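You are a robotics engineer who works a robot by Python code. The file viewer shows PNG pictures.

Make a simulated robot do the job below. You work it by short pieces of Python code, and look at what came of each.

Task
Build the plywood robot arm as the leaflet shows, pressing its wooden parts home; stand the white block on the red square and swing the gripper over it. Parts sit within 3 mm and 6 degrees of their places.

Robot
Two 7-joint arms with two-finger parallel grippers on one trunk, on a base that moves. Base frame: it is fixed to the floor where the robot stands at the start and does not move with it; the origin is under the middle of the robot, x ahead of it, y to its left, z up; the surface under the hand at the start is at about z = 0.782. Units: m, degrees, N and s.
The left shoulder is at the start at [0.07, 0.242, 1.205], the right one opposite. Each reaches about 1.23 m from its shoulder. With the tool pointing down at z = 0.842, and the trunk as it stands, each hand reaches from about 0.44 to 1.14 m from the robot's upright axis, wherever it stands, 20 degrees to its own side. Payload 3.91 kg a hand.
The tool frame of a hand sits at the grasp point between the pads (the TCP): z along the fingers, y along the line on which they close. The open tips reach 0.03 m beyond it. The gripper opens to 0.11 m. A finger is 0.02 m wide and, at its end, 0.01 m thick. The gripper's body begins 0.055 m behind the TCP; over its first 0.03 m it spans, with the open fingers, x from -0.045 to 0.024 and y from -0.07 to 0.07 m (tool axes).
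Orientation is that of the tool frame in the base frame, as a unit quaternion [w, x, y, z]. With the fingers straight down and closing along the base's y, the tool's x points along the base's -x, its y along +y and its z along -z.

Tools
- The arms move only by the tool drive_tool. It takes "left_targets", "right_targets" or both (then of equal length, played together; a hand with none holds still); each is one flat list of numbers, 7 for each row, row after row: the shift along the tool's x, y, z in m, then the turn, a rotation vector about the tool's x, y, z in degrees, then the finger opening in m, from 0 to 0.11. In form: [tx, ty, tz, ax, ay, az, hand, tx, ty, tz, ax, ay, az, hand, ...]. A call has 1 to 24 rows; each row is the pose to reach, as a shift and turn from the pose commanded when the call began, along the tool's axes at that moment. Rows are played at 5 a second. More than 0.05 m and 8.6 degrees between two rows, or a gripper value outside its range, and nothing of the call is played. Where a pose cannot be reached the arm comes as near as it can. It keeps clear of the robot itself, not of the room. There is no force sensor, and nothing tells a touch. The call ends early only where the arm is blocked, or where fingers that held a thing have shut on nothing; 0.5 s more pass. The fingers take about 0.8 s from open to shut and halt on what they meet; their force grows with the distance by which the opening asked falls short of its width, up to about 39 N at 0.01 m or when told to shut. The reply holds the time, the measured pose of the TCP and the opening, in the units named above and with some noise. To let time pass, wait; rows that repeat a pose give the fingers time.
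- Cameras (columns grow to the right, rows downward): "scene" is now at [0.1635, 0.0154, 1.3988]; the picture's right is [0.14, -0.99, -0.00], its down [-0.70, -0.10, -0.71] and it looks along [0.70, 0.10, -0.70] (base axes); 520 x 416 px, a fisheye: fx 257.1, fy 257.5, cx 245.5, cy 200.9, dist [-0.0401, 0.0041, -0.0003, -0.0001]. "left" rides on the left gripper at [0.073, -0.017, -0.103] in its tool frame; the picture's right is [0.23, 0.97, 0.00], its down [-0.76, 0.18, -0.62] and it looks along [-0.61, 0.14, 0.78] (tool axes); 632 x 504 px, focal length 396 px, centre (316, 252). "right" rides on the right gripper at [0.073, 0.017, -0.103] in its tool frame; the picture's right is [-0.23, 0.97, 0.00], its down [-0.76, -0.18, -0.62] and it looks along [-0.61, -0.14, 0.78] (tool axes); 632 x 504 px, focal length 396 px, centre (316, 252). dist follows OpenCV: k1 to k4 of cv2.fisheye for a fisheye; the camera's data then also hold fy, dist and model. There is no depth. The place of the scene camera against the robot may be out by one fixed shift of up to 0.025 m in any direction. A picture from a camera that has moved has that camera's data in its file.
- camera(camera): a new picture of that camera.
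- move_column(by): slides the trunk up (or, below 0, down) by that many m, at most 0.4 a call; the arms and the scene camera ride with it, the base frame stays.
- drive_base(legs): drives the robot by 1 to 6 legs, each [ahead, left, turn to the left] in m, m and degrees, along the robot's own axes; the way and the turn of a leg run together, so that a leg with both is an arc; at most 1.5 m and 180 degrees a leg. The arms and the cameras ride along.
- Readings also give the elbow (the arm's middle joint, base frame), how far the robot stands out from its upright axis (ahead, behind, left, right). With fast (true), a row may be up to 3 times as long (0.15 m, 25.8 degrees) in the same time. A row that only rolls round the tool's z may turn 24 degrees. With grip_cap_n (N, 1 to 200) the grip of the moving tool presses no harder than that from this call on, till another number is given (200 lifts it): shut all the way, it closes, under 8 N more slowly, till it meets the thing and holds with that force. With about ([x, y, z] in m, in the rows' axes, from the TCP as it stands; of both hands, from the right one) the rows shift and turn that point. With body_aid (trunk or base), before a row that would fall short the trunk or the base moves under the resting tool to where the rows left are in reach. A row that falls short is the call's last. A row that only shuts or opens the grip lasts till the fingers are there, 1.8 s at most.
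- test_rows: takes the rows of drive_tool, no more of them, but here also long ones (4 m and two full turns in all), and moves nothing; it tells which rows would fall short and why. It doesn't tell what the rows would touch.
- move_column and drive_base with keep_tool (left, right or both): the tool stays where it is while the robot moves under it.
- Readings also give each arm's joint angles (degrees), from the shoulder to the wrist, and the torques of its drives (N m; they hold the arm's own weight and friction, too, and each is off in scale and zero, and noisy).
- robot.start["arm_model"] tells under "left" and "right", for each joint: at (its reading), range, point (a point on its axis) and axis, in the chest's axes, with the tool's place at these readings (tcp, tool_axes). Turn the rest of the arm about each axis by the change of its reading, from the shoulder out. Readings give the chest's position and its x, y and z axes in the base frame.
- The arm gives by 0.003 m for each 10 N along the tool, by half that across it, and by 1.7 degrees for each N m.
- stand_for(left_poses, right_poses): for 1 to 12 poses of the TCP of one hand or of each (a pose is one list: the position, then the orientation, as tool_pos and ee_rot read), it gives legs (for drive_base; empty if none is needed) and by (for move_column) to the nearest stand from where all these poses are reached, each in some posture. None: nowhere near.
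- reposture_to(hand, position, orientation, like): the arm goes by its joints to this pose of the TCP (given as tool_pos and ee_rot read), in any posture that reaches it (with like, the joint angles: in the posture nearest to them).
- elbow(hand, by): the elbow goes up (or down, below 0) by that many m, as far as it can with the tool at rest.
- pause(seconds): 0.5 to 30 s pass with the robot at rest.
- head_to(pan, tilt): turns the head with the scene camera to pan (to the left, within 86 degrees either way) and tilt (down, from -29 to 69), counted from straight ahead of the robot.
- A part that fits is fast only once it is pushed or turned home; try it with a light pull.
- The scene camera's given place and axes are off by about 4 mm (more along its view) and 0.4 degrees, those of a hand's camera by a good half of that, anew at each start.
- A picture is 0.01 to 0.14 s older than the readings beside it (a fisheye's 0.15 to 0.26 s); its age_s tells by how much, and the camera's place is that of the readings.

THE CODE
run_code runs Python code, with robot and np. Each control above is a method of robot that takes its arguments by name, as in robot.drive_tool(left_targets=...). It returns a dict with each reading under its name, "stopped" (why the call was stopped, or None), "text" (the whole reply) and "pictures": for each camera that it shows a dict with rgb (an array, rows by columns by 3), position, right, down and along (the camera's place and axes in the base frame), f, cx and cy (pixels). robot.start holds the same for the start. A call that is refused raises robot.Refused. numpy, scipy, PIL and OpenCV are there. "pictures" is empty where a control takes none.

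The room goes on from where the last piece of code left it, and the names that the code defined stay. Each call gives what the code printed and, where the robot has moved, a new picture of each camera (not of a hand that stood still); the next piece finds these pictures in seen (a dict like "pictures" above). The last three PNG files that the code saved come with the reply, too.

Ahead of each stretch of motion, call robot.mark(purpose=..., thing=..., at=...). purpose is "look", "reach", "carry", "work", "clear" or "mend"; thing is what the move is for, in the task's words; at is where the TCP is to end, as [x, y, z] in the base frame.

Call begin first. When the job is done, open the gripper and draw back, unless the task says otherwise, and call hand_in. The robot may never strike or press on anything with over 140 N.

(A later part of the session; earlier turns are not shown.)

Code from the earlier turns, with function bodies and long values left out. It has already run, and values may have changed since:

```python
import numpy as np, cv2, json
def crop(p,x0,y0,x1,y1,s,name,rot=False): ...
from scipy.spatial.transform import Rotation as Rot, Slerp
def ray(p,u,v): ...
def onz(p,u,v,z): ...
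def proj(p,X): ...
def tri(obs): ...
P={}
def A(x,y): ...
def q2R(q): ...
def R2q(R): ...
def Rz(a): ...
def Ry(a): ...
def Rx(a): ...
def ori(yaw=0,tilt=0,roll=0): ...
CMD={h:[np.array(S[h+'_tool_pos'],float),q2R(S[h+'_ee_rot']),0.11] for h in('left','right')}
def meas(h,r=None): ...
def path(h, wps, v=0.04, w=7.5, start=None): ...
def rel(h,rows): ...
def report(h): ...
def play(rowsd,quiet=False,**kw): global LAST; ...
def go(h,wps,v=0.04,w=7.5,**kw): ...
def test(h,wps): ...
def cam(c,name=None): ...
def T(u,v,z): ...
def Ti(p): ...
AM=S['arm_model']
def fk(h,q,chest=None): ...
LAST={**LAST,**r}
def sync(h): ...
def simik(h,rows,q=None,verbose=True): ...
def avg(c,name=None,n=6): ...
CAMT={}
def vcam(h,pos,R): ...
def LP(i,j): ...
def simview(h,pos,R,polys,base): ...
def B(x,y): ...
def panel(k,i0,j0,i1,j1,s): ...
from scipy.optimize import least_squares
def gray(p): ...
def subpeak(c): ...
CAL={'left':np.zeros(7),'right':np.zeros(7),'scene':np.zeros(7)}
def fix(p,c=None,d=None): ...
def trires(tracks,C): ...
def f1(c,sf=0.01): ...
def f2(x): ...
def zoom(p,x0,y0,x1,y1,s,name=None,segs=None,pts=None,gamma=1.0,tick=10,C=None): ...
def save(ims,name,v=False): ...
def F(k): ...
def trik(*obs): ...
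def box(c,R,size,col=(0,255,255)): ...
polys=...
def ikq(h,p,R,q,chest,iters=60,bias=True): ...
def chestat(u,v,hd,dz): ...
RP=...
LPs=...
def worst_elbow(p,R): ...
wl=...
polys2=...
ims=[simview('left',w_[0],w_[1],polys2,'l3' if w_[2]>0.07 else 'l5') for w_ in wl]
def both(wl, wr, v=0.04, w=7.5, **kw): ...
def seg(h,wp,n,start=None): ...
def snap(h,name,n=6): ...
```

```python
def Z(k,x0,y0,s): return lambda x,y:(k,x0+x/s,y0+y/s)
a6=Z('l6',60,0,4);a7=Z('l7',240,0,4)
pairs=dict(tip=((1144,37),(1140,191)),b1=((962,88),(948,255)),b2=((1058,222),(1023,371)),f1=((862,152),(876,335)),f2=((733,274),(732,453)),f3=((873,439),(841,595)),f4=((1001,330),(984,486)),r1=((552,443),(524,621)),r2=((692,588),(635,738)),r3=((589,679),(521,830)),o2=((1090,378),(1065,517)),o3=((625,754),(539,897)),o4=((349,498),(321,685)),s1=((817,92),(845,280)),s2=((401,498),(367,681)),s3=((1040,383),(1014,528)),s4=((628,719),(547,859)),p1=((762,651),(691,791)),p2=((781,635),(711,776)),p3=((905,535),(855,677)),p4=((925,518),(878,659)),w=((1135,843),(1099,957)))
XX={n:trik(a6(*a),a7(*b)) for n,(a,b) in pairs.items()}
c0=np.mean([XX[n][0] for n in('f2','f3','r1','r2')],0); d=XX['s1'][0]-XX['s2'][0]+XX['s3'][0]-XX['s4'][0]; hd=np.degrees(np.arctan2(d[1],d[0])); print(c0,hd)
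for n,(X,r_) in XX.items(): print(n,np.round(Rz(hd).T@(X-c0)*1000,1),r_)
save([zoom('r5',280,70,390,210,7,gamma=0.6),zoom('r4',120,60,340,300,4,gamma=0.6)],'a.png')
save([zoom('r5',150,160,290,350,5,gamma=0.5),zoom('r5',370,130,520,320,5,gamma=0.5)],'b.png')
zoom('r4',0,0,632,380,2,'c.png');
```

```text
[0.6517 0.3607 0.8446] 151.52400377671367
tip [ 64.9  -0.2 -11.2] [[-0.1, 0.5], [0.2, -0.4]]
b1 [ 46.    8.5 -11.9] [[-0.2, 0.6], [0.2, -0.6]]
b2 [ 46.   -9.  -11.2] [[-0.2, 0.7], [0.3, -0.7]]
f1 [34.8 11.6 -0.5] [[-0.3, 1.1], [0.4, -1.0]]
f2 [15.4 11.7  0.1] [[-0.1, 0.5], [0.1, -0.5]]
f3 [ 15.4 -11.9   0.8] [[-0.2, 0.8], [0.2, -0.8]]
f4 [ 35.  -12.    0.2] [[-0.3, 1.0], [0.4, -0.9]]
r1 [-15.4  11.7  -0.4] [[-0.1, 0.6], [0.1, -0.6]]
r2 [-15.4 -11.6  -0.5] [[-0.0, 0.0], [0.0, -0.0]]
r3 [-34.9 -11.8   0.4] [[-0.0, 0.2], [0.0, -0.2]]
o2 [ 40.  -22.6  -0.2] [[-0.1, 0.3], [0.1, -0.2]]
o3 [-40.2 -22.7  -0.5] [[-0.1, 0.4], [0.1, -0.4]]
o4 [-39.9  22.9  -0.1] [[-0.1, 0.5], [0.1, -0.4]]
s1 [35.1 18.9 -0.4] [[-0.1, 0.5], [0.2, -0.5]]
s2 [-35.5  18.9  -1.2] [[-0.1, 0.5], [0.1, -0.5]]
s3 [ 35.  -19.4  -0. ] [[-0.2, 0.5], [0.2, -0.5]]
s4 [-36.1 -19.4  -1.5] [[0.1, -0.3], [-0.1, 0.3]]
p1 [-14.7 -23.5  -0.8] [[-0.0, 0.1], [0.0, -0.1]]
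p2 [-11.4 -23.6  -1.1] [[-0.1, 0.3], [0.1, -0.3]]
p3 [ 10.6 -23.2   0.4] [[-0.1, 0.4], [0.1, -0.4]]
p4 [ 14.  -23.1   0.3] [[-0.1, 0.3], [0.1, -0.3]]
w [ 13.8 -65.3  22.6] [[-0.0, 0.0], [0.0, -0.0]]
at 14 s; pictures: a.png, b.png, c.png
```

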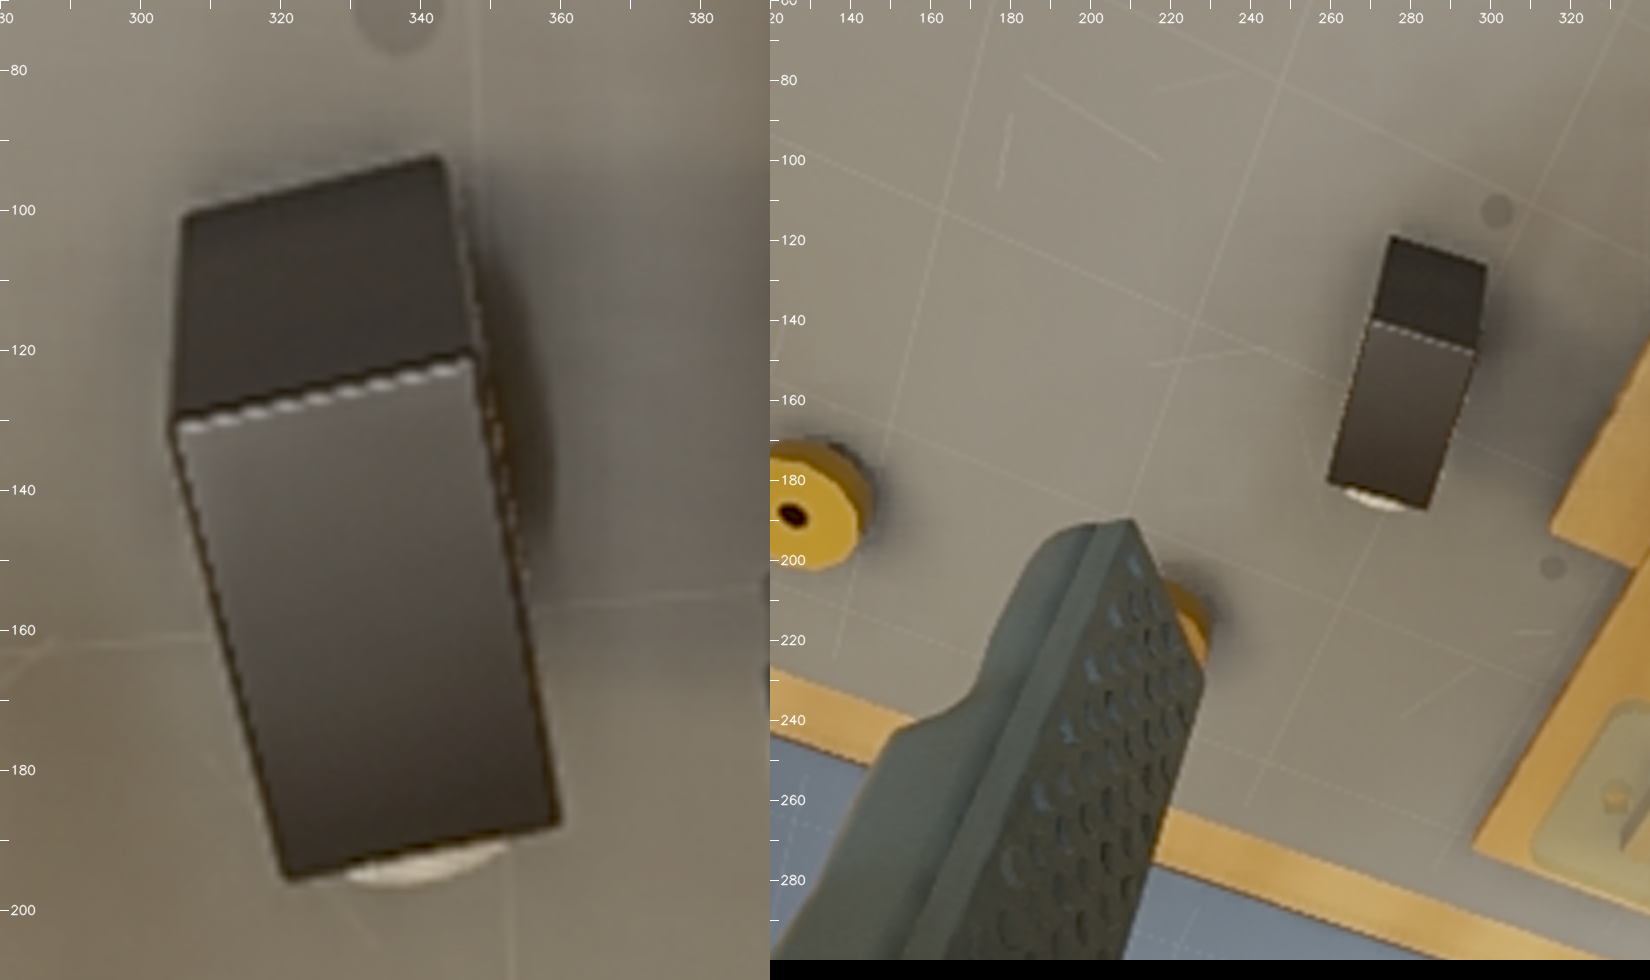

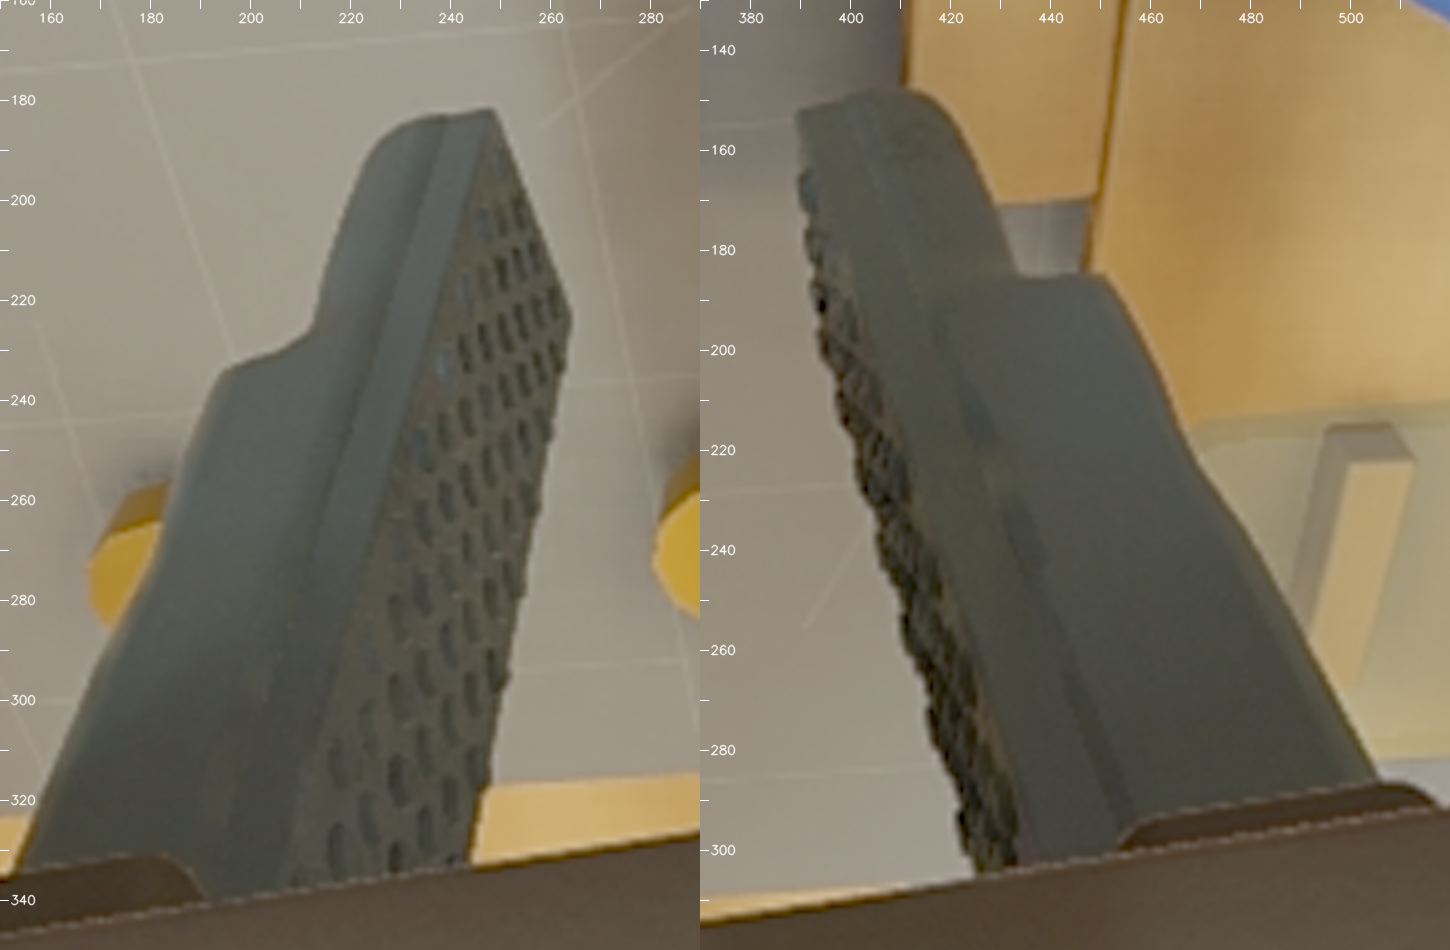

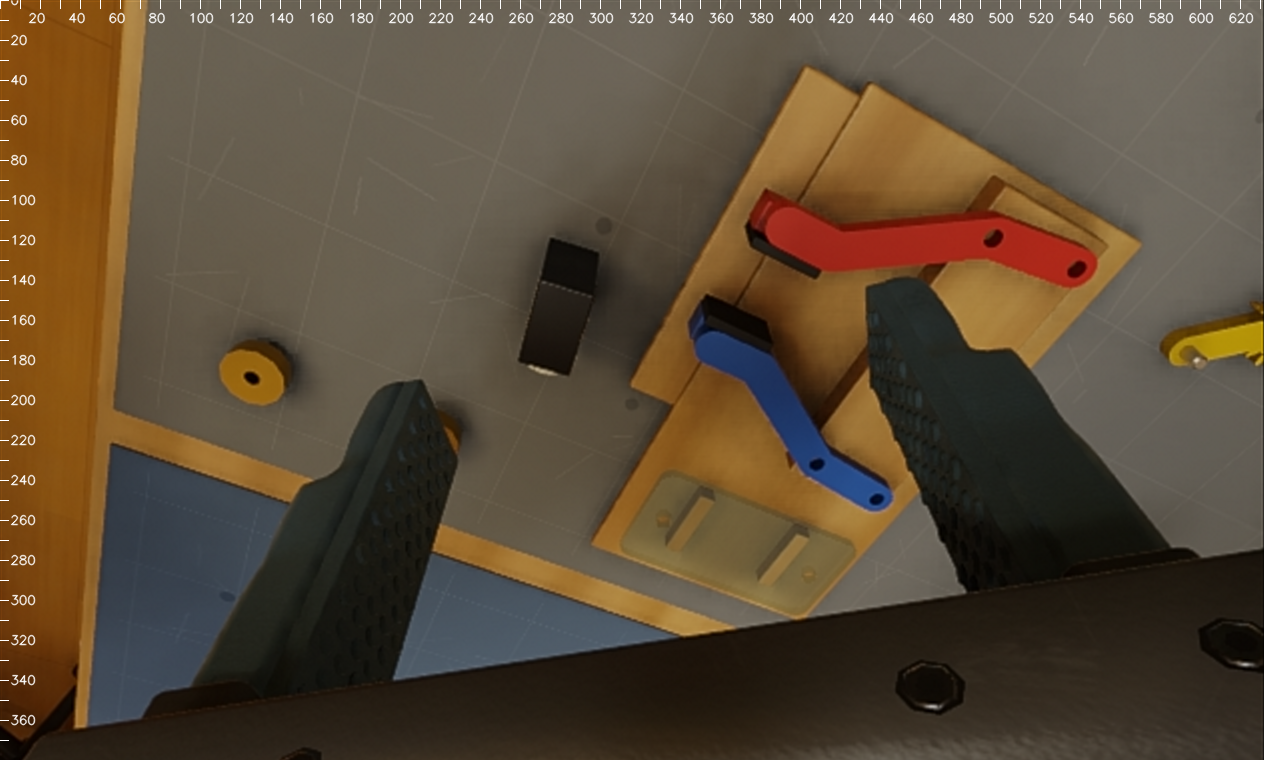

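```python
for k in('l6','l7','r4','r5'):
    p=P[k]; tp,tR=p['meas']; print(k,tR.T@(p['position']-tp)*1000,np.degrees(Rot.from_matrix(tR.T@np.array([p['right'],p['down'],p['along']]).T).as_rotvec()))
for h in CAMT: print(h,np.degrees(Rot.from_matrix(CAMT[h][1]).as_rotvec()))
save([zoom('l7',140,110,220,210,7,gamma=0.5),zoom('l7',400,165,480,265,7,gamma=0.5)],'a.png')
save([zoom('l5',210,125,290,225,5,gamma=0.5),zoom('l5',340,150,420,250,5,gamma=0.5),zoom('l3',110,105,190,205,5,gamma=0.5),zoom('l3',420,170,500,270,5,gamma=0.5)],'b.png')
save([zoom('r3',140,180,220,280,5,gamma=0.5),zoom('r3',450,110,530,210,5,gamma=0.5),zoom('r4',410,120,490,220,5,gamma=0.5)],'c.png')
```

```text
l6 [  74.6561  -16.8294 -104.1544] [-32.2994 -25.7857  73.8654]
l7 [  72.78    -17.7367 -104.2582] [-32.6051 -25.7526  73.8888]
r4 [  74.1523   15.7554 -101.4577] [-27.4745 -34.5157  98.6488]
r5 [ 74.6052  14.9342 -99.3882] [-27.4907 -34.5754  98.6645]
left [-32.6159 -25.8975  73.9337]
right [-27.4376 -34.427   98.7741]
at 14 s; pictures: a.png, b.png, c.png
```

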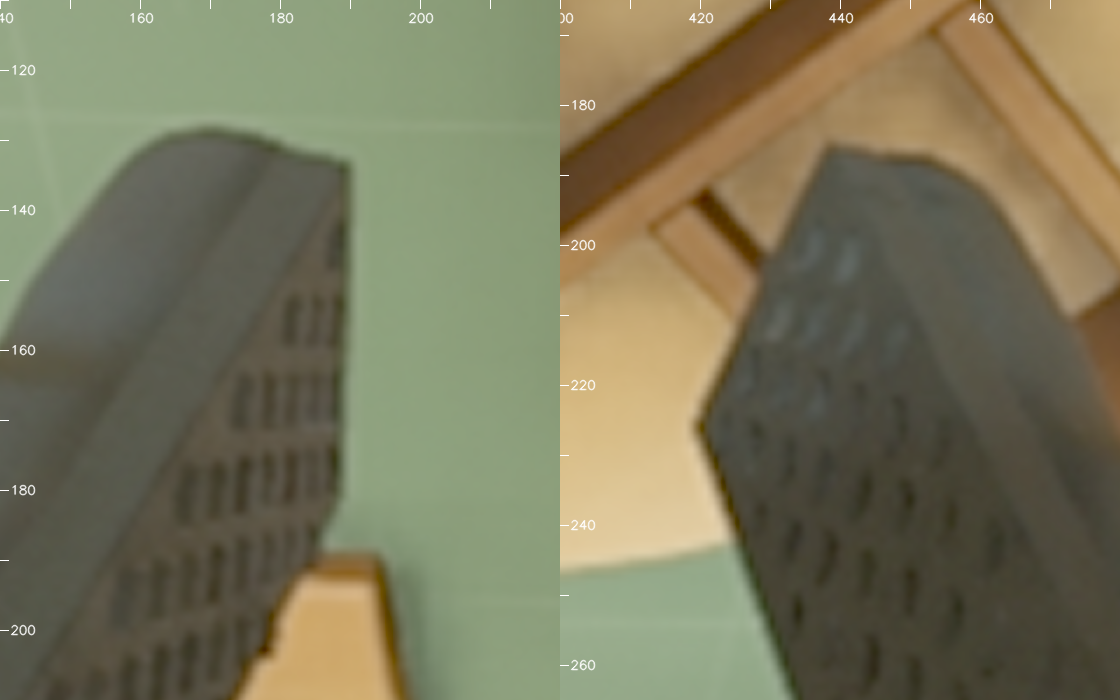

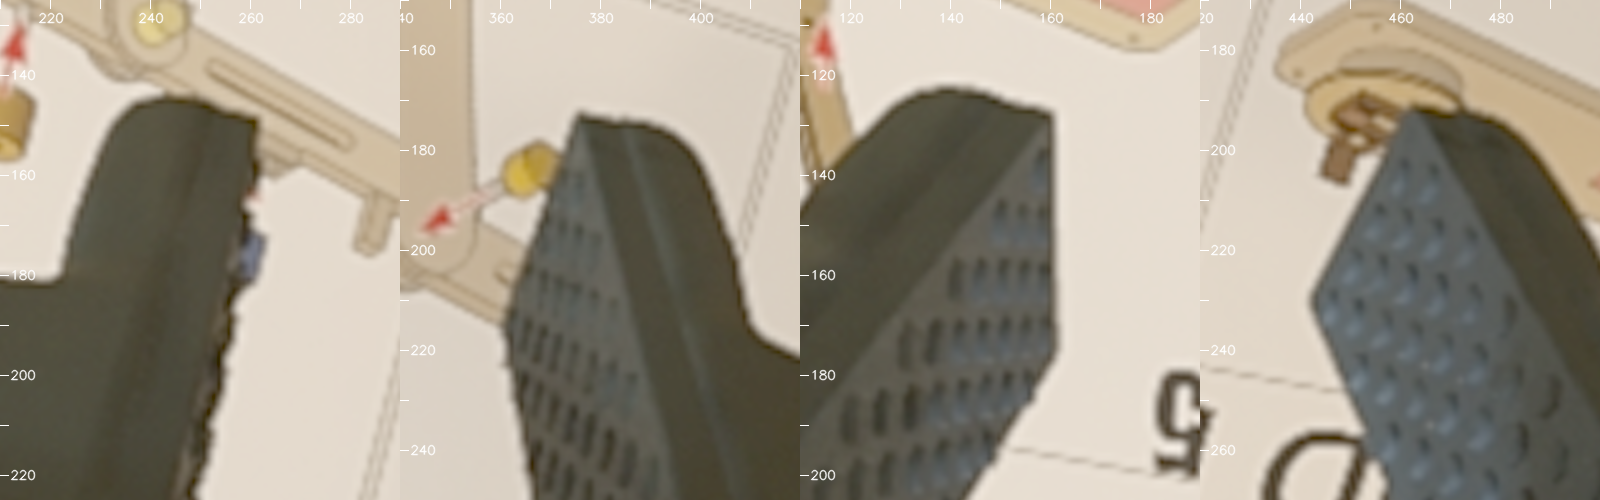

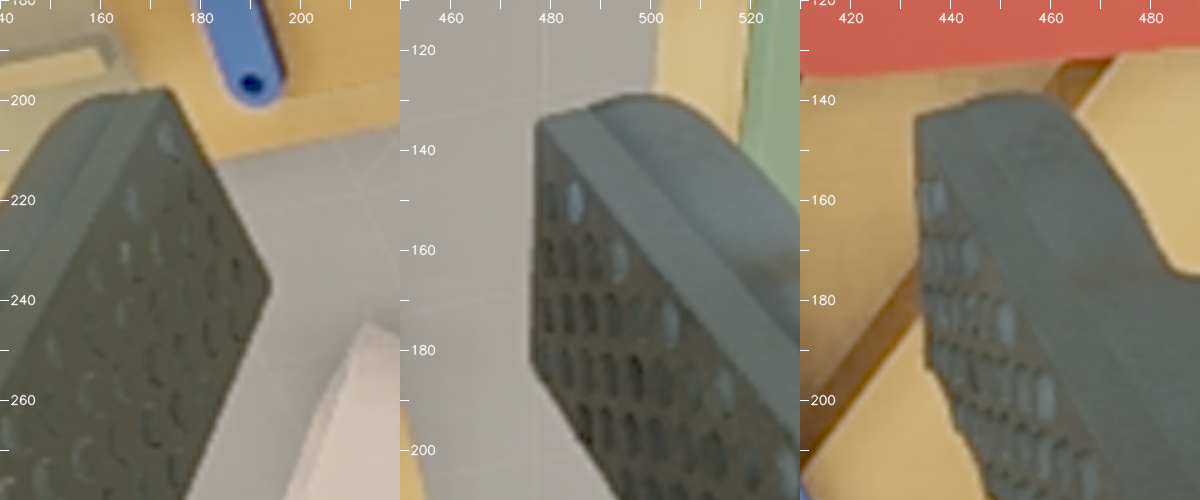

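```python
def nominal(sg):
    al=np.array([-0.6072,0.1408*sg,0.782]); al/=np.linalg.norm(al); ri=np.array([0.2259*sg,0.9742,0]); ri-=al*(ri@al); ri/=np.linalg.norm(ri)
    return np.array([0.073,-0.017*sg,-0.103]),np.array([ri,np.cross(al,ri),al]).T
CAMT={'left':nominal(1),'right':nominal(-1)}
def tool_of(p):
    Rm=np.array([p['right'],p['down'],p['along']]).T; U,_,Vt=np.linalg.svd(Rm); Rm=U@Vt
    t,Rc=CAMT[p['cam']]; R=Rm@Rc.T; return np.array(p['position'])-R@t,R
rv=lambda R: np.degrees(Rot.from_matrix(R).as_rotvec())
for h in CAMT: print(h,rv(CAMT[h][1]))
for k in('l3','l4','l5','l6','l7','r3','r4','r5'):
    p=P[k]; tp,tR=tool_of(p); print(k,np.round((tp-p['cmd'][0])*1000,2),np.round(rv(tR@p['cmd'][1].T),2),'spread',p['spread']*1000,p['age_s'])
for h,k in(('left','l7'),('right','r5')):
    print(h,(seen[h]['position']-P[k]['position'])*1000,(cam(h)['position']-P[k]['position'])*1000, cv2.phaseCorrelate(gray(P[k])[:120],gray(cam(h))[:120]))
```

```text
left [-32.5005 -25.8265  73.837 ]
right [-27.4269 -34.5145  98.6756]
l3 [-0.94  0.35  1.69] [-0.06  0.43  0.12] spread [0. 0. 0.] 0.117
l4 [-1.59 -2.04  1.64] [-0.11 -0.05  0.15] spread [0. 0. 0.] 0.115
l5 [-1.18 -2.42  2.58] [-0.23  0.06 -0.04] spread [0. 0. 0.] 0.097
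l6 [-1.07 -0.81  3.34] [-0.15  0.24 -0.04] spread [0. 0. 0.] 0.121
l7 [-2.03 -1.5   2.2 ] [0.01 0.01 0.14] spread [0. 0. 0.] 0.108
r3 [-2.79  1.18 -0.14] [-0.11 -0.05  0.06] spread [0. 0. 0.] 0.123
r4 [-5.46 -0.56 -0.3 ] [-0.37 -0.04  0.12] spread [0. 0. 0.] 0.113
r5 [-5.49  0.21 -0.42] [ 0.12 -0.15  0.28] spread [0. 0. 0.] 0.101
left [0. 0. 0.] [0. 0. 0.] ((-0.01038052782809018, -0.0026341037961543634), 0.9845798476537069)
right [ 0.  0. -0.] [ 0.  0. -0.] ((-0.0049707589949434805, 0.01010508292773693), 0.9783944089710712)
at 14 s; pictures: none, as the robot has not moved
```

```python
FING={'left':[(0.0902,1,-1,190.2,133.0),(0.0902,1,1,438.3,185.2),(0.0902,-1,1,419.0,225.9),(0.0405,1,-1,261.8,148.8),(0.0405,1,1,375.8,172.2),(0.0405,-1,1,360.6,215.2),(0.1102,1,-1,161.0,127.2),(0.1102,-1,-1,161.7,176.3),(0.1102,1,1,462,190.4),(0.1102,-1,1,441.8,230.2)],
'right':[(0.1099,1,-1,173.4,197.0),(0.1099,-1,-1,194.6,237.2),(0.1099,1,1,477,133.8),(0.1099,-1,1,475.8,182.8),(0.0804,1,1,432.6,143.2),(0.0804,1,-1,210.7,189.4),(0.0804,-1,-1,229,230.4),(0.05,1,-1,248.8,181.3),(0.05,-1,-1,264.6,223.6),(0.05,1,1,388.8,152.2)]}
def toolcam(h,c=None):
    p=vcam(h,np.zeros(3),np.eye(3)); p['cam']=h; return fix(p,c)
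def fres(h,c,g):
    a=np.array(FING[h]); X=np.c_[a[:,1]*(0.01+g[0]/1000),a[:,2]*(a[:,0]/2+g[1]/1000),np.full(len(a),0.03+g[2]/1000)]
    return (proj(toolcam(h,c),X)-a[:,3:]).ravel()
def ff(x):
    cl=np.r_[x[:6],0];cr=np.r_[x[6:12],0]
    return np.r_[fres('left',cl,x[12:])/0.3,fres('right',cr,x[12:])/0.3,x[:3]/2.3,x[3:6]/0.22,x[6:9]/2.3,x[9:12]/0.22,x[12:]/[0.5,0.5,0.5]]
r=least_squares(ff,np.zeros(15)); print(r.x,np.std(r.fun[:40])*0.3,np.sqrt(np.diag(np.linalg.inv(r.jac.T@r.jac))),sep='\n'); print(CAL['left'])
```

```text
[ 0.6968  1.3765  1.1024 -0.0861 -0.0159  0.2768 -2.5381 -0.8546  1.9238  0.0549 -0.0023 -0.1697 -0.3712  0.8823 -0.0965]
0.23471646313666497
[0.4473 0.5814 0.4686 0.1923 0.1528 0.0603 0.4492 0.5787 0.4696 0.192  0.1554 0.0597 0.0357 0.0821 0.4786]
[-1.0764  1.4761  1.2334  0.0305  0.0396  0.1865  0.    ]
at 14 s; pictures: none, as the robot has not moved
```

```python
CAL['left']=np.r_[r.x[:6],0];CAL['right']=np.r_[r.x[6:12],0];FG=r.x[12:].copy()
def solve(par,obs,sig=0.3,dsig=(0.8,0.1),extra=None,store=True,verbose=True,fixed=()):
    """par: name->(value,sigma) (sigma 0: fixed). obs: (view,u,v,fn[,sigma]); fn(par)->point or segment in m (base frame; view 'T:name' = tool frame)"""
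    names=[n for n in par if par[n][1]>0]; views=sorted({o[0] for o in obs if not o[0].startswith('T:') and o[0] not in fixed})
    x0=np.array([par[n][0] for n in names]+[0]*(6*len(views)),float); sg=np.array([par[n][1] for n in names]+sum([[dsig[0]*(8 if P[k]['cam']=='scene' else 1)]*3+[dsig[1]*(4 if P[k]['cam']=='scene' else 1)]*3 for k in views],[]),float)
    C0={k:(toolcam(P[k[2:]]['cam']) if k.startswith('T:') else F(k)) for k in {o[0] for o in obs} if k not in views}
    def unpack(x):
        v={n:par[n][0] for n in par}; v.update(zip(names,x)); return v
    def res(x,split=False):
        v=unpack(x); C=dict(C0); C.update({k:fix(P[k],None,x[len(names)+6*i:len(names)+6*i+6]) for i,k in enumerate(views)}); out=[]; cache={}
        for o in obs:
            key=(o[0],id(o[3]))
            if key not in cache: cache[key]=proj(C[o[0]],o[3](v))
            uv=cache[key]
            if len(uv)==1: out.append(uv[0]-o[1:3])
            else:
                a=uv[:-1];d=uv[1:]-a;L=np.linalg.norm(d,axis=1);e=np.array(o[1:3])-a
                i=0 if len(a)==1 else np.argmin(np.linalg.norm(e-d*np.clip((e*d).sum(1)/L**2,0,1)[:,None],axis=1))
                out.append([(d[i,0]*e[i,1]-d[i,1]*e[i,0])/L[i]])
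        if split: return out
        return np.concatenate([np.array(a)/(o[4] if len(o)>4 else sig) for a,o in zip(out,obs)]+[(x-x0)/sg]+([extra(v)] if extra else []))
    r=least_squares(res,x0,x_scale=sg); r=least_squares(res,r.x,x_scale=sg,loss='soft_l1',f_scale=2); sd=np.sqrt(np.diag(np.linalg.inv(r.jac.T@r.jac))); v=unpack(r.x)
    e=res(r.x,True)
    if verbose:
        print(', '.join(f'{n}={v[n]:.2f}±{s_:.2f}' for n,s_ in zip(names,sd)),'| rms px %.2f'%np.sqrt(np.mean(np.concatenate(e)**2)))
        bad=[(i,o[0],round(o[1],1),round(o[2],1),np.round(a,1).tolist()) for i,(a,o) in enumerate(zip(e,obs)) if np.abs(a).max()>1.0]
        if bad: print('  large:',bad[:12])
    for i,k in enumerate(views):
        d=r.x[len(names)+6*i:len(names)+6*i+6]
        if store: P[k]['delta']=d
        if verbose: print('  ',k,np.round(d,2))
    return {n:float(x) for n,x in v.items() if not n.startswith('_')}
def pose(v,n):
    if '_'+n not in v:
        R=Rz(v[n+'yaw'])@Rot.from_euler('xy',[v.get(n+'rx',0),v.get(n+'ry',0)],degrees=True).as_matrix()
        v['_'+n]=(np.array([v[n+'x'],v[n+'y'],v[n+'z']])/1000,R)
    return v['_'+n]
def pt(n,f):
    # f: expression string in the parameters giving local mm point(s)
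    code=compile(f,'f','eval') if isinstance(f,str) else None
    def fn(v):
        p,R=pose(v,n); return p+np.array(eval(code,globals(),v) if code else f,float)@R.T/1000
    return fn
def toolpose(k):
    p=P[k]; tp,tR=tool_of(p); d=p.get('delta')
    if d is not None:
        Q=Rot.from_rotvec(np.radians(d[3:])).as_matrix(); tp=p['position']+d[:3]/1000+Q@(tp-p['position']); tR=Q@tR
    return tp,tR
# servo: x toward the horn, origin at the bottom centre
z5=Z('r5',280,70,7); z4=Z('r4',120-770/4,60,4); z3=Z('r3',20,0,6)
sv=lambda a,b,c: pt('s',f'({a}*sl/2,{b}*sw/2,{c}*sh)')
obs_s=[(*z5(181,214),sv(-1,-1,0)),(*z5(443,151),sv(-1,1,0)),(*z5(166,428),sv(-1,-1,1)),(*z5(481,360),sv(-1,1,1)),(*z5(284,887),sv(1,-1,1)),(*z5(566,826),sv(1,1,1)),
(*z4(1390,234),sv(-1,-1,0)),(*z4(1488,263),sv(-1,1,0)),(*z4(1369,320),sv(-1,-1,1)),(*z4(1479,353),sv(-1,1,1)),(*z4(1326,482),sv(1,-1,1)),(*z4(1429,513),sv(1,1,1)),
(*z3(583,330),sv(1,-1,1)),(*z3(659,454),sv(1,1,1)),(*z3(838,204),sv(-1,-1,0)),(*z3(903,319),sv(-1,1,0)),(*z3(827,376),sv(-1,1,1))]
SV=solve(dict(sx=(876,20),sy=(-387,20),sz=(782,3),syaw=(-66,10),sl=(32,3),sw=(20,3),sh=(40,3)),obs_s)
tp,tR=toolpose('r5'); print(tp,rv(tR@ori(SV['syaw']).T),CMD['right'][0])
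tm=dict(tip='(at,0,-fh)',b1='(ab,aw,-fh)',b2='(ab,-aw,-fh)',f1='(sl_,bi,0)',f2='(bl,bi,0)',f3='(bl,-bi,0)',f4='(sl_,-bi,0)',r1='(-bl,bi,0)',r2='(-bl,-bi,0)',r3='(-sl_,-bi,0)',o2='(ol,-ow,0)',o3='(-ol,-ow,0)',o4='(-ol,ow,0)',s1='(sl_,so,0)',s2='(-sl_,so,0)',s3='(sl_,-so,0)',s4='(-sl_,-so,0)',p1='(-po,-ow,0)',p2='(-pi,-ow,0)',p3='(pi,-ow,0)',p4='(po,-ow,0)',w='(po,-wo,wh)',w2='(pi*0+po,-wi,wh)',w3='(-po,-wo,wh)',w4='(-po,-wi,wh)',fl='(-pi,-wi,-fh)')
tf={n:pt('t',e) for n,e in tm.items()}
obs_t=[(*a6(*a),tf[n]) for n,(a,b) in pairs.items()]+[(*a7(*b),tf[n]) for n,(a,b) in pairs.items()]+[(*a6(1122,825),tf['w2']),(*a6(961,956),tf['w3']),(*a6(945,940),tf['w4']),(*a6(968,788),tf['fl'])]
tpar=dict(tx=(651.7,20),ty=(360.7,20),tz=(844.6,20),tyaw=(151.5,10),at=(65,2),ab=(46,2),aw=(9,2),fh=(12,2),sl_=(35.3,2),bi=(11.8,2),bl=(15.4,2),ol=(40,2),ow=(23,2),so=(19,2),po=(14.3,2),pi=(11,2),wo=(65,2),wi=(62,2),wh=(23,3))
TV=solve(tpar,obs_t)
```

```text
sx=876.64±0.66, sy=-389.54±0.92, sz=782.47±1.94, syaw=-65.88±0.16, sl=32.44±0.28, sw=19.25±0.17, sh=40.50±0.44 | rms px 0.17
   r3 [ 0.28 -0.01  0.23 -0.02 -0.02  0.01]
   r4 [-0.39  0.28 -0.65  0.04  0.04 -0.01]
   r5 [ 0.1  -0.27  0.34 -0.02  0.01  0.01]
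[ 0.8706 -0.3871  0.8849] [ 0.1031 -0.1394 -0.1303] [ 0.876 -0.387  0.885]
tx=651.60±0.98, ty=362.39±0.70, tz=844.41±2.06, tyaw=151.23±0.09, at=65.15±0.68, ab=46.12±0.49, aw=8.87±0.12, fh=11.56±0.25, sl_=35.16±0.37, bi=11.87±0.13, bl=15.38±0.17, ol=40.03±0.42, ow=22.99±0.25, so=19.15±0.21, po=14.24±0.16, pi=10.87±0.15, wo=64.83±0.69, wi=61.56±0.66, wh=23.55±0.36 | rms px 0.43
  large: [(10, 'l6', 332.5, 94.5, [0.5, 1.2]), (30, 'l7', 398.8, 184.5, [0.2, 1.2]), (32, 'l7', 506.2, 129.2, [0.1, 1.6])]
   l6 [ 0.48  0.1  -0.01 -0.    0.02 -0.02]
   l7 [-0.48 -0.1   0.01 -0.03 -0.05  0.03]
at 14 s; pictures: none, as the robot has not moved
```

```python
def vis(k,p,R):
    """command that puts the true tool at p,R, judged from picture k"""
    tp,tR=toolpose(k); c=P[k]['cmd']; return np.array(p)+(c[0]-tp), (c[1]@tR.T)@R
pg,Rg=vis('r5',np.array([SV['sx'],SV['sy'],SV['sz']+50])/1000,ori(SV['syaw']))
robot.mark(purpose='reach',thing='black servo',at=[float(x) for x in pg])
go('right',[(pg+[0,0,0.028],Rg,0.04),(pg,Rg,0.036,0.02)])
snap('right','r6')
go('right',[(None,None,0.0)])
snap('right','r7')
def servo_segs(p,R): return box(p+R@[0,0,0.02025],R,[0.0326,0.0194,0.0405])
sp=pose(SV,'s')
save([zoom('r6',230,80,450,330,3.5,segs=servo_segs(*sp),gamma=0.6),zoom('r7',230,80,450,330,3.5,gamma=0.6)],'a.png')
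```

```text
right pos [ 0.8824 -0.3902  0.8353] err mm [ 0.4 -0.7  2.8] rot err [ 0.26 -0.11  0.25] grip 0.0359 
   q [66.3, 63.8, -82.1, 117.9, -105.8, 82.9, -43.1] tau [34.73, 5.37, 16.45, 8.02, -0.42, -0.52, 0.82] t 14.9
right pos [ 0.8822 -0.39    0.835 ] err mm [ 0.2 -0.5  2.5] rot err [ 0.17 -0.04  0.25] grip 0.019 
   q [66.3, 63.7, -82.1, 117.9, -105.8, 82.9, -43.0] tau [34.89, 5.75, 16.58, 9.14, -0.33, -0.35, 0.68] t 15.4
at 15 s; pictures: scene, right, a.png
```

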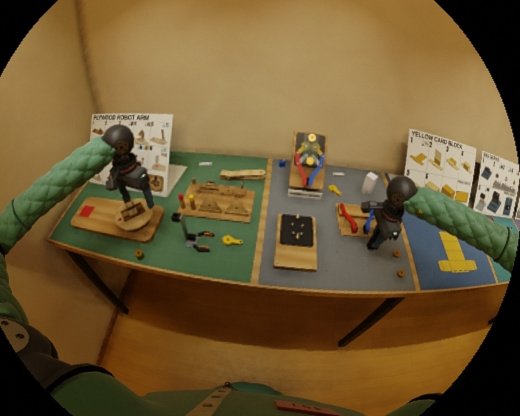

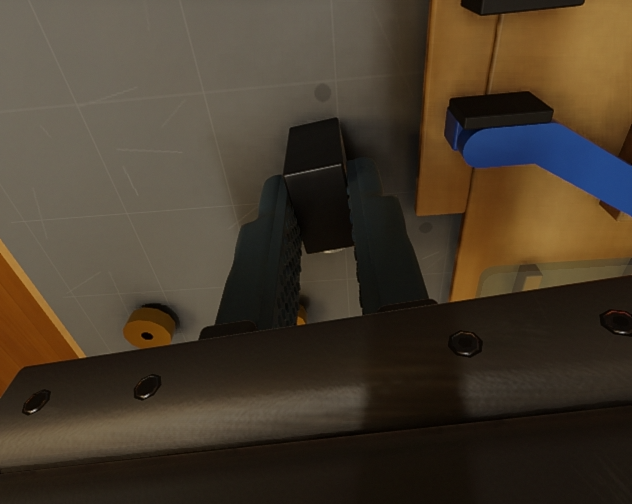

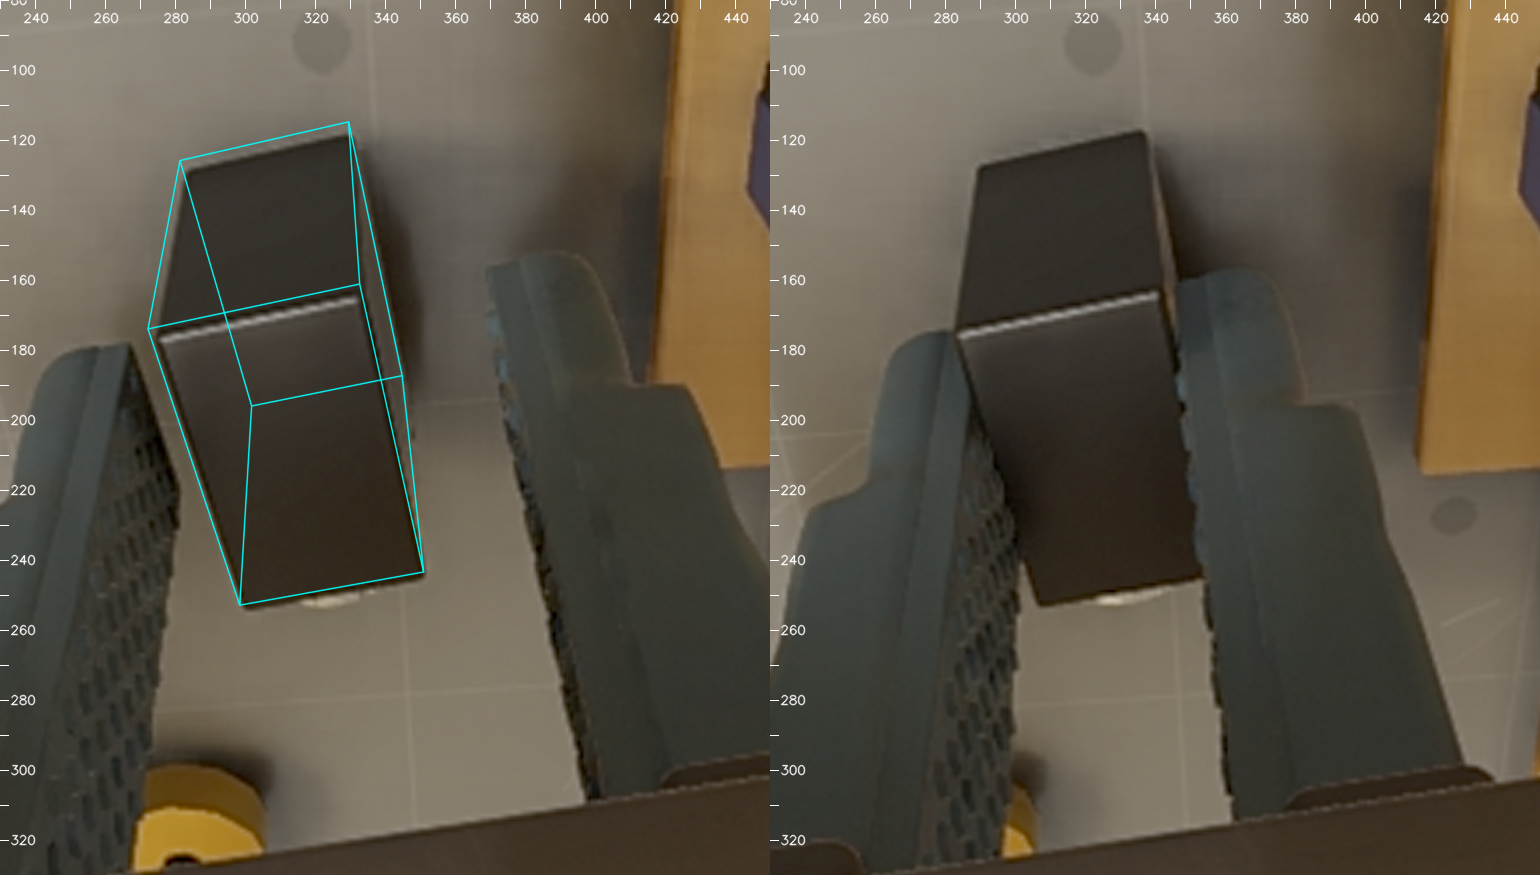

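```python
def chain(h,L,ch,q=None,start=None):
    q=np.array(LAST[h+'_joint angles'] if q is None else q,float)
    t,R,_,_=fk(h,q,ch); st=(t,R,0)
    for n,p,R in L:
        mx=0
        for pp,RR,_ in path(h,[(p,R,0)],start=st,v=0.05,w=8):
            q,el,e=ikq(h,pp,RR,q,ch,iters=12); mx=max(mx,e)
        st=(np.array(p,float),R,0); print('  ',h,n,np.round(q),np.round(el,2),round(mx,3))
    return q
a_=Rz(61)[:,0]; TC=np.array([0.6516,0.3624,0])
RP=[('via',[0.82,0,1.0],ori(-60)),('pocket',[0.672,0.40,0.885],ori(-119)),('plate',[0.782,0.141,0.87],ori(-74)),('slot',[0.655,0.373,0.9],ori(-29)),('via',[0.85,0.25,1.0],ori(-140,10)),('lowpick',[1.05,0.16,0.81],ori(-241,30)),('via',[0.9,0.2,1.0],ori(-180,-15)),('lowplace',TC-0.02*a_+[0,0,0.95],ori(-119,-60)),('pinpick',[0.76,0.23,0.88],ori(-119,30)),('pin',TC-0.05*a_+[0,0,0.875],ori(-119,-60)),('pin2',TC-0.05*a_+[-0.03,0.016,1.0],ori(-119,-60)),('via',[0.82,0,1.0],ori(-60)),('blue',[1.14,0.02,0.83],ori(-74)),('weight',[0.545,0.263,0.82],ori(-60)),('red',[0.577,0.58,0.89],ori(-74))]
for stn in[(0.12,-0.29,50,0.22),(0.09,-0.29,50,0.18)]:
    print(stn); ch=chestat(*stn); chain('right',RP,ch)
    chain('left',[('now',CMD['left'][0],CMD['left'][1]),('park',T(0.53,0.20,0.975),ori(16-13-3,48))],ch)
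zoom('l2',0,90,160,190,8,'a.png');
```

```text
(0.12, -0.29, 50, 0.22)
   right via [  60.   65.  -83.  123. -112.   80.  -11.] [ 0.77 -0.72  1.29] 0.0
   right pocket [  58.   17.  -79.   79. -120.   85.   50.] [ 0.76 -0.3   1.14] 0.0
   right plate [  56.   46.  -86.  105. -118.   76.    5.] [ 0.8  -0.57  1.2 ] 0.0
   right slot [  65.   20.  -91.   85. -113.   79.  -33.] [ 0.8  -0.31  1.2 ] 0.0
   right via [  62.   38.  -74.   90. -103.   93.   60.] [ 0.82 -0.48  1.22] 0.0
   right lowpick [ 41.  45. -57.  69. -92.  58. 118.] [ 0.75 -0.59  1.12] 0.0
   right via [  62.   45.  -78.  101. -125.   90.  105.] [ 0.82 -0.54  1.23] 0.0
   right lowplace [ 101.    1. -147.  108. -160.   67.  141.] [ 0.76 -0.14  1.49] 0.038
   right pinpick [  92.   17. -139.   81.  -55.   67.   33.] [ 0.83 -0.27  1.4 ] 0.02
   right pin [  93.   -0. -147.  104. -159.   70.  140.] [ 0.76 -0.13  1.42] 0.06
   right pin2 [ 105.   -2. -147.  114. -161.   71.  146.] [ 0.74 -0.12  1.53] 0.048
   right via [ 103.   58. -135.  123. -103.   58.   -4.] [ 0.82 -0.65  1.46] 0.026
   right blue [  84.   50. -130.   72.  -78.   47.  -37.] [ 0.84 -0.57  1.35] 0.0
   right weight [  83.   12. -129.   98. -106.   52.   24.] [ 0.81 -0.23  1.33] 0.0
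   right red [  78.  -10. -116.   44.  -82.   65.   -0.] [ 0.67 -0.06  1.29] 0.0
   left now [ 47.  24. -66.  96.  52. -96.  16.] [0.26 0.32 1.08] 0.0
   left park [ 22.  58. -51. 125.  45. -41.   9.] [-0.08  0.4   1.14] 0.0
(0.09, -0.29, 50, 0.18)
   right via [  63.   66.  -81.  121. -107.   82.  -14.] [ 0.75 -0.72  1.27] 0.0
   right pocket [  61.   18.  -79.   79. -117.   86.   48.] [ 0.75 -0.3   1.13] 0.0
   right plate [  59.   47.  -85.  105. -115.   78.    3.] [ 0.78 -0.57  1.18] 0.0
   right slot [  68.   21.  -89.   85. -110.   81.  -36.] [ 0.78 -0.32  1.18] 0.0
   right via [  66.   38.  -74.   88. -100.   95.   58.] [ 0.8  -0.47  1.2 ] 0.0
   right lowpick [ 46.  45. -59.  67. -89.  60. 117.] [ 0.74 -0.58  1.11] 0.0
   right via [  67.   46.  -79.   99. -122.   90.  103.] [ 0.8  -0.54  1.22] 0.0
   right lowplace [ 105.    3. -147.  109. -160.   64.  140.] [ 0.74 -0.16  1.48] 0.034
   right pinpick [  94.   19. -138.   80.  -53.   70.   31.] [ 0.81 -0.28  1.39] 0.015
   right pin [  97.    2. -147.  106. -159.   68.  139.] [ 0.74 -0.15  1.42] 0.054
   right pin2 [ 110.    0. -147.  115. -159.   67.  145.] [ 0.71 -0.15  1.53] 0.042
   right via [ 114.   56. -143.  121.  -96.   55.   -8.] [ 0.79 -0.64  1.48] 0.06
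   right blue [  89.   48. -135.   70.  -71.   48.  -42.] [ 0.82 -0.56  1.34] 0.0
   right weight [  91.   10. -135.  100.  -98.   46.   22.] [ 0.78 -0.21  1.36] 0.0
   right red [  82.  -10. -121.   45.  -73.   64.   -3.] [ 0.65 -0.06  1.29] 0.0
   left now [ 51.  22. -65.  94.  54. -99.  16.] [0.27 0.32 1.06] 0.0
   left park [ 26.  55. -50. 125.  48. -46.   9.] [-0.08  0.4   1.09] 0.0
at 15 s; pictures: a.png
```

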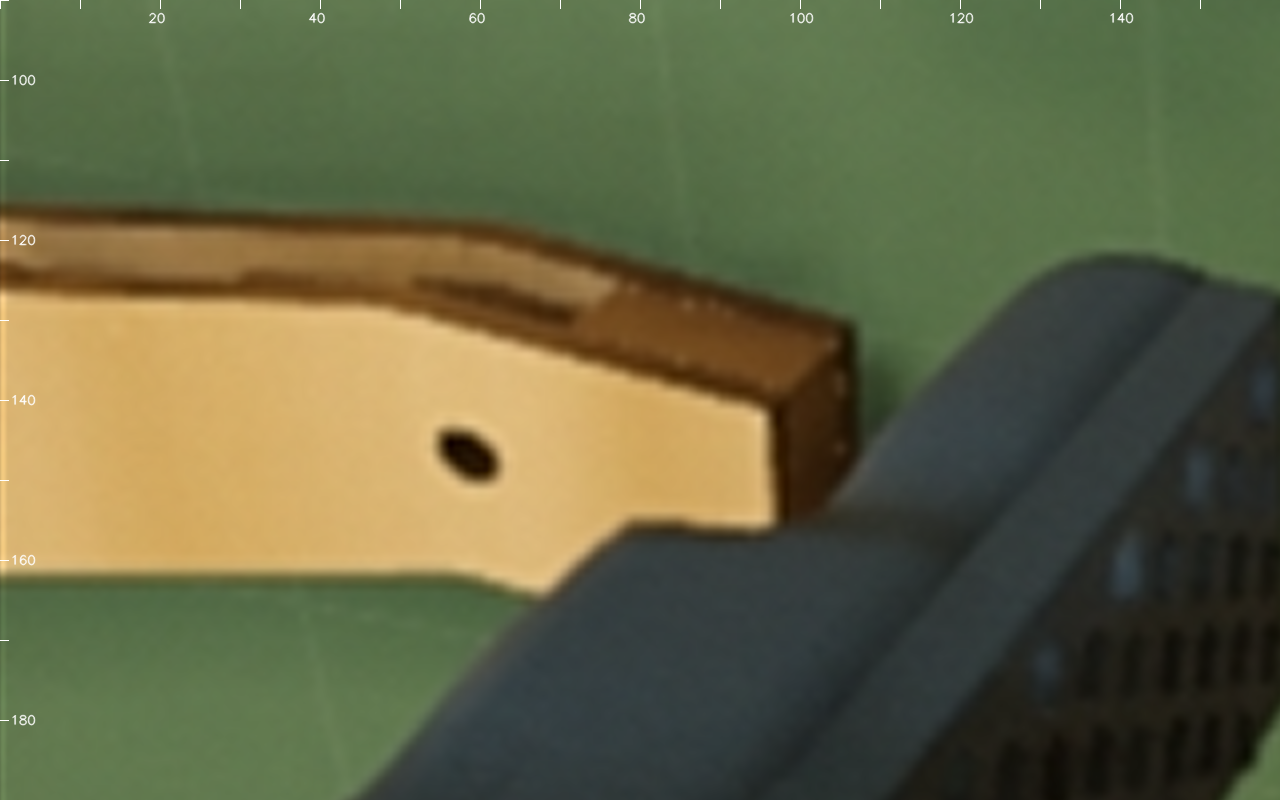

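```python
def upd(r,show=True):
    global LAST
    LAST={**LAST,**r}
    if r['stopped']: print('STOPPED',r['stopped'])
    if show: print({k:LAST[k] for k in('t','left_tool_pos','right_tool_pos','right_grip_width','left_joint angles','right_joint angles','robot x, y, heading')},'elbows',Ti(LAST['left_elbow']),Ti(LAST['right_elbow']))
    if r['stopped']: raise RuntimeError('stopped')
robot.mark(purpose='carry',thing='black servo',at=[0.673,0.401,0.883])
upd(robot.move_column(by=0.2,keep_tool='left'))
d=Rz(-(16.5+33.5/2))@(T(0.115,-0.29,0)-np.r_[LAST['robot x, y, heading'][:2],0])
upd(robot.drive_base(legs=[[float(d[0]),float(d[1]),33.5]],keep_tool='left'))
sync('left');sync('right')
snap('right','r8');snap('left','l8');
```

```text
{'t': 19.0, 'left_tool_pos': [0.656, 0.315, 0.9256], 'right_tool_pos': [0.882, -0.3898, 1.0342], 'right_grip_width': 0.019, 'left_joint angles': [30.3, 62.9, -49.5, 112.1, 62.2, -84.5, 29.7], 'right_joint angles': [67.0, 63.8, -83.0, 117.9, -105.7, 82.5, -42.9], 'robot x, y, heading': [0.1676, -0.2567, 16.5]} elbows [0.3147 0.4182 1.183 ] [ 0.415  -1.0022  1.304 ]
{'t': 24.2, 'left_tool_pos': [0.6513, 0.3172, 0.9271], 'right_tool_pos': [0.859, 0.0387, 1.0344], 'right_grip_width': 0.019, 'left_joint angles': [47.9, 23.9, -65.1, 97.0, 52.3, -97.9, 16.8], 'right_joint angles': [67.1, 63.8, -82.9, 118.4, -105.7, 82.7, -42.5], 'robot x, y, heading': [0.1916, -0.2523, 50.8]} elbows [0.2494 0.322  1.0753] [ 0.7818 -0.7011  1.3028]
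at 24 s; pictures: scene, right, left
```

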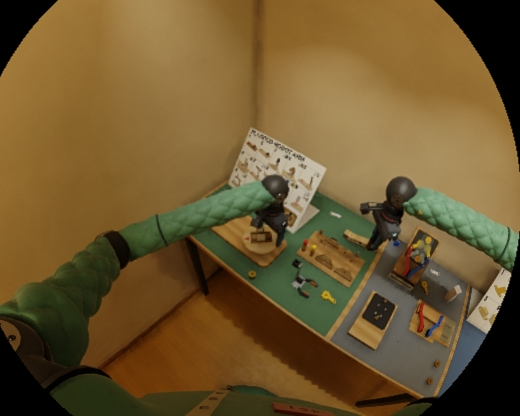

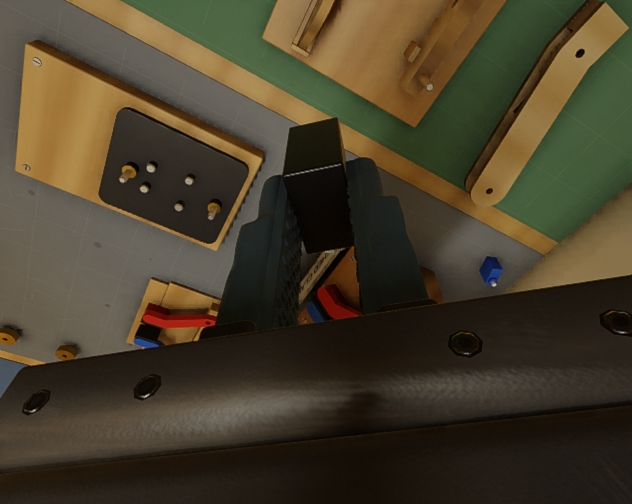

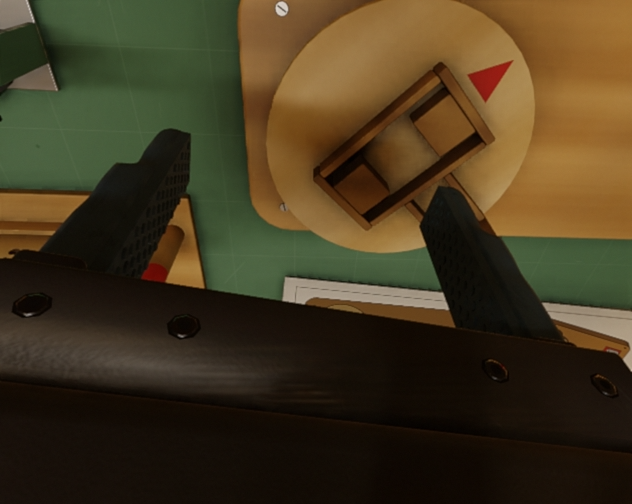

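```python
def poly(pts,col=(0,255,255),closed=True):
    pts=np.array(pts,float); n=len(pts); return [(pts[i],pts[(i+1)%n],col) for i in range(n if closed else n-1)]
def tr(ps,segs): p,R=ps; return [(p+R@np.array(s[0])/1000,p+R@np.array(s[1])/1000,*s[2:]) for s in segs]
def lbox(x0,x1,y0,y1,z0,z1,col=(0,255,255)): return box([(x0+x1)/2,(y0+y1)/2,(z0+z1)/2],np.eye(3),[x1-x0,y1-y0,z1-z0],col)
def rect(x0,x1,y0,y1,z,col=(0,255,255)): return poly([(x0,y0,z),(x1,y0,z),(x1,y1,z),(x0,y1,z)],col)
def circ(c,r,ax=2,n=24,col=(0,255,255),a0=0,a1=360):
    t=np.radians(np.linspace(a0,a1,n+1)); o=[i for i in range(3) if i!=ax]; X=np.tile(np.array(c,float),(n+1,1)); X[:,o[0]]+=r*np.cos(t); X[:,o[1]]+=r*np.sin(t); return X
def ttsegs(v):
    g=type('o',(),v)
    return rect(-g.ol,g.ol,-g.ow,g.ow,0)+rect(-g.sl_,g.sl_,-g.so,g.so,0)+rect(g.bl,g.sl_,-g.bi,g.bi,0)+rect(-g.sl_,-g.bl,-g.bi,g.bi,0)+rect(-g.pi,g.pi,-g.wi,-g.ow,0)+rect(-g.po,g.po,-g.wo,-g.wi,g.wh)+poly([(g.at,0,-g.fh),(g.ab,g.aw,-g.fh),(g.ab,-g.aw,-g.fh)])
TP=pose(TV,'t')
rough=tr(TP,ttsegs(TV)+poly([(-35,18,0),(0,18,45),(35,18,0)])+poly([(-15,11,0),(15,11,0),(50,11,170),(20,11,170)])+lbox(-22,175,-6,6,140,168))
def aim(h,campos,target,uv,roll0=None):
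    # tool pose with a level closing axis such that target shows at pixel uv
    def mk(x):
        R=ori(x[0],x[1],roll0 or 0); return np.array(campos)-R@CAMT[h][0],R
    d=np.array(target)-campos
    r=least_squares(lambda x: proj(vcam(h,*mk(x)),target)[0]-uv,[np.degrees(np.arctan2(d[1],d[0])),30]); return (*mk(r.x),r.x)
ims=[]
for cp,uv,b in[(T(0.42,0.18,1.0),(170,125),'l5'),(T(0.40,0.16,1.0),(320,150),'l8')]:
    pos,R,x=aim('left',cp,TP[0]+[0,0,0.07],uv); print(Ti(pos),x,worst_elbow(pos,R)); simik('left',path('left',[(pos,R,None)]))
    ims.append(simview('left',pos,R,[s_[:2] for s_ in rough],b))
save(ims,'a.png')
z7=Z('T:r7',230-770/3.5,80,3.5)
zoom('r8',260,100,380,270,6,'b.png',gamma=0.6);
zoom('r8',440,0,632,300,4,'c.png',gamma=0.8);
```

```text
[0.5394 0.2228 0.9886] [28.3343 49.4861] 0.4828039902325414
left end q [ 21.  53. -49. 129.  17. -57.  45.] elbow(T) [-0.0723  0.371   1.0911] max elbow v 0.37453726177865077 min elbow z 1.0699530394873358 max err 1.685387957542033e-05
[0.5271 0.1656 0.9937] [11.1223 51.8043] 0.48322072628264445
left end q [ 20.  54. -49. 131.  27. -48.  29.] elbow(T) [-0.0868  0.371   1.0965] max elbow v 0.373726732296508 min elbow z 1.0675843419565205 max err 3.93051756903509e-05
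at 24 s; pictures: a.png, b.png, c.png
```

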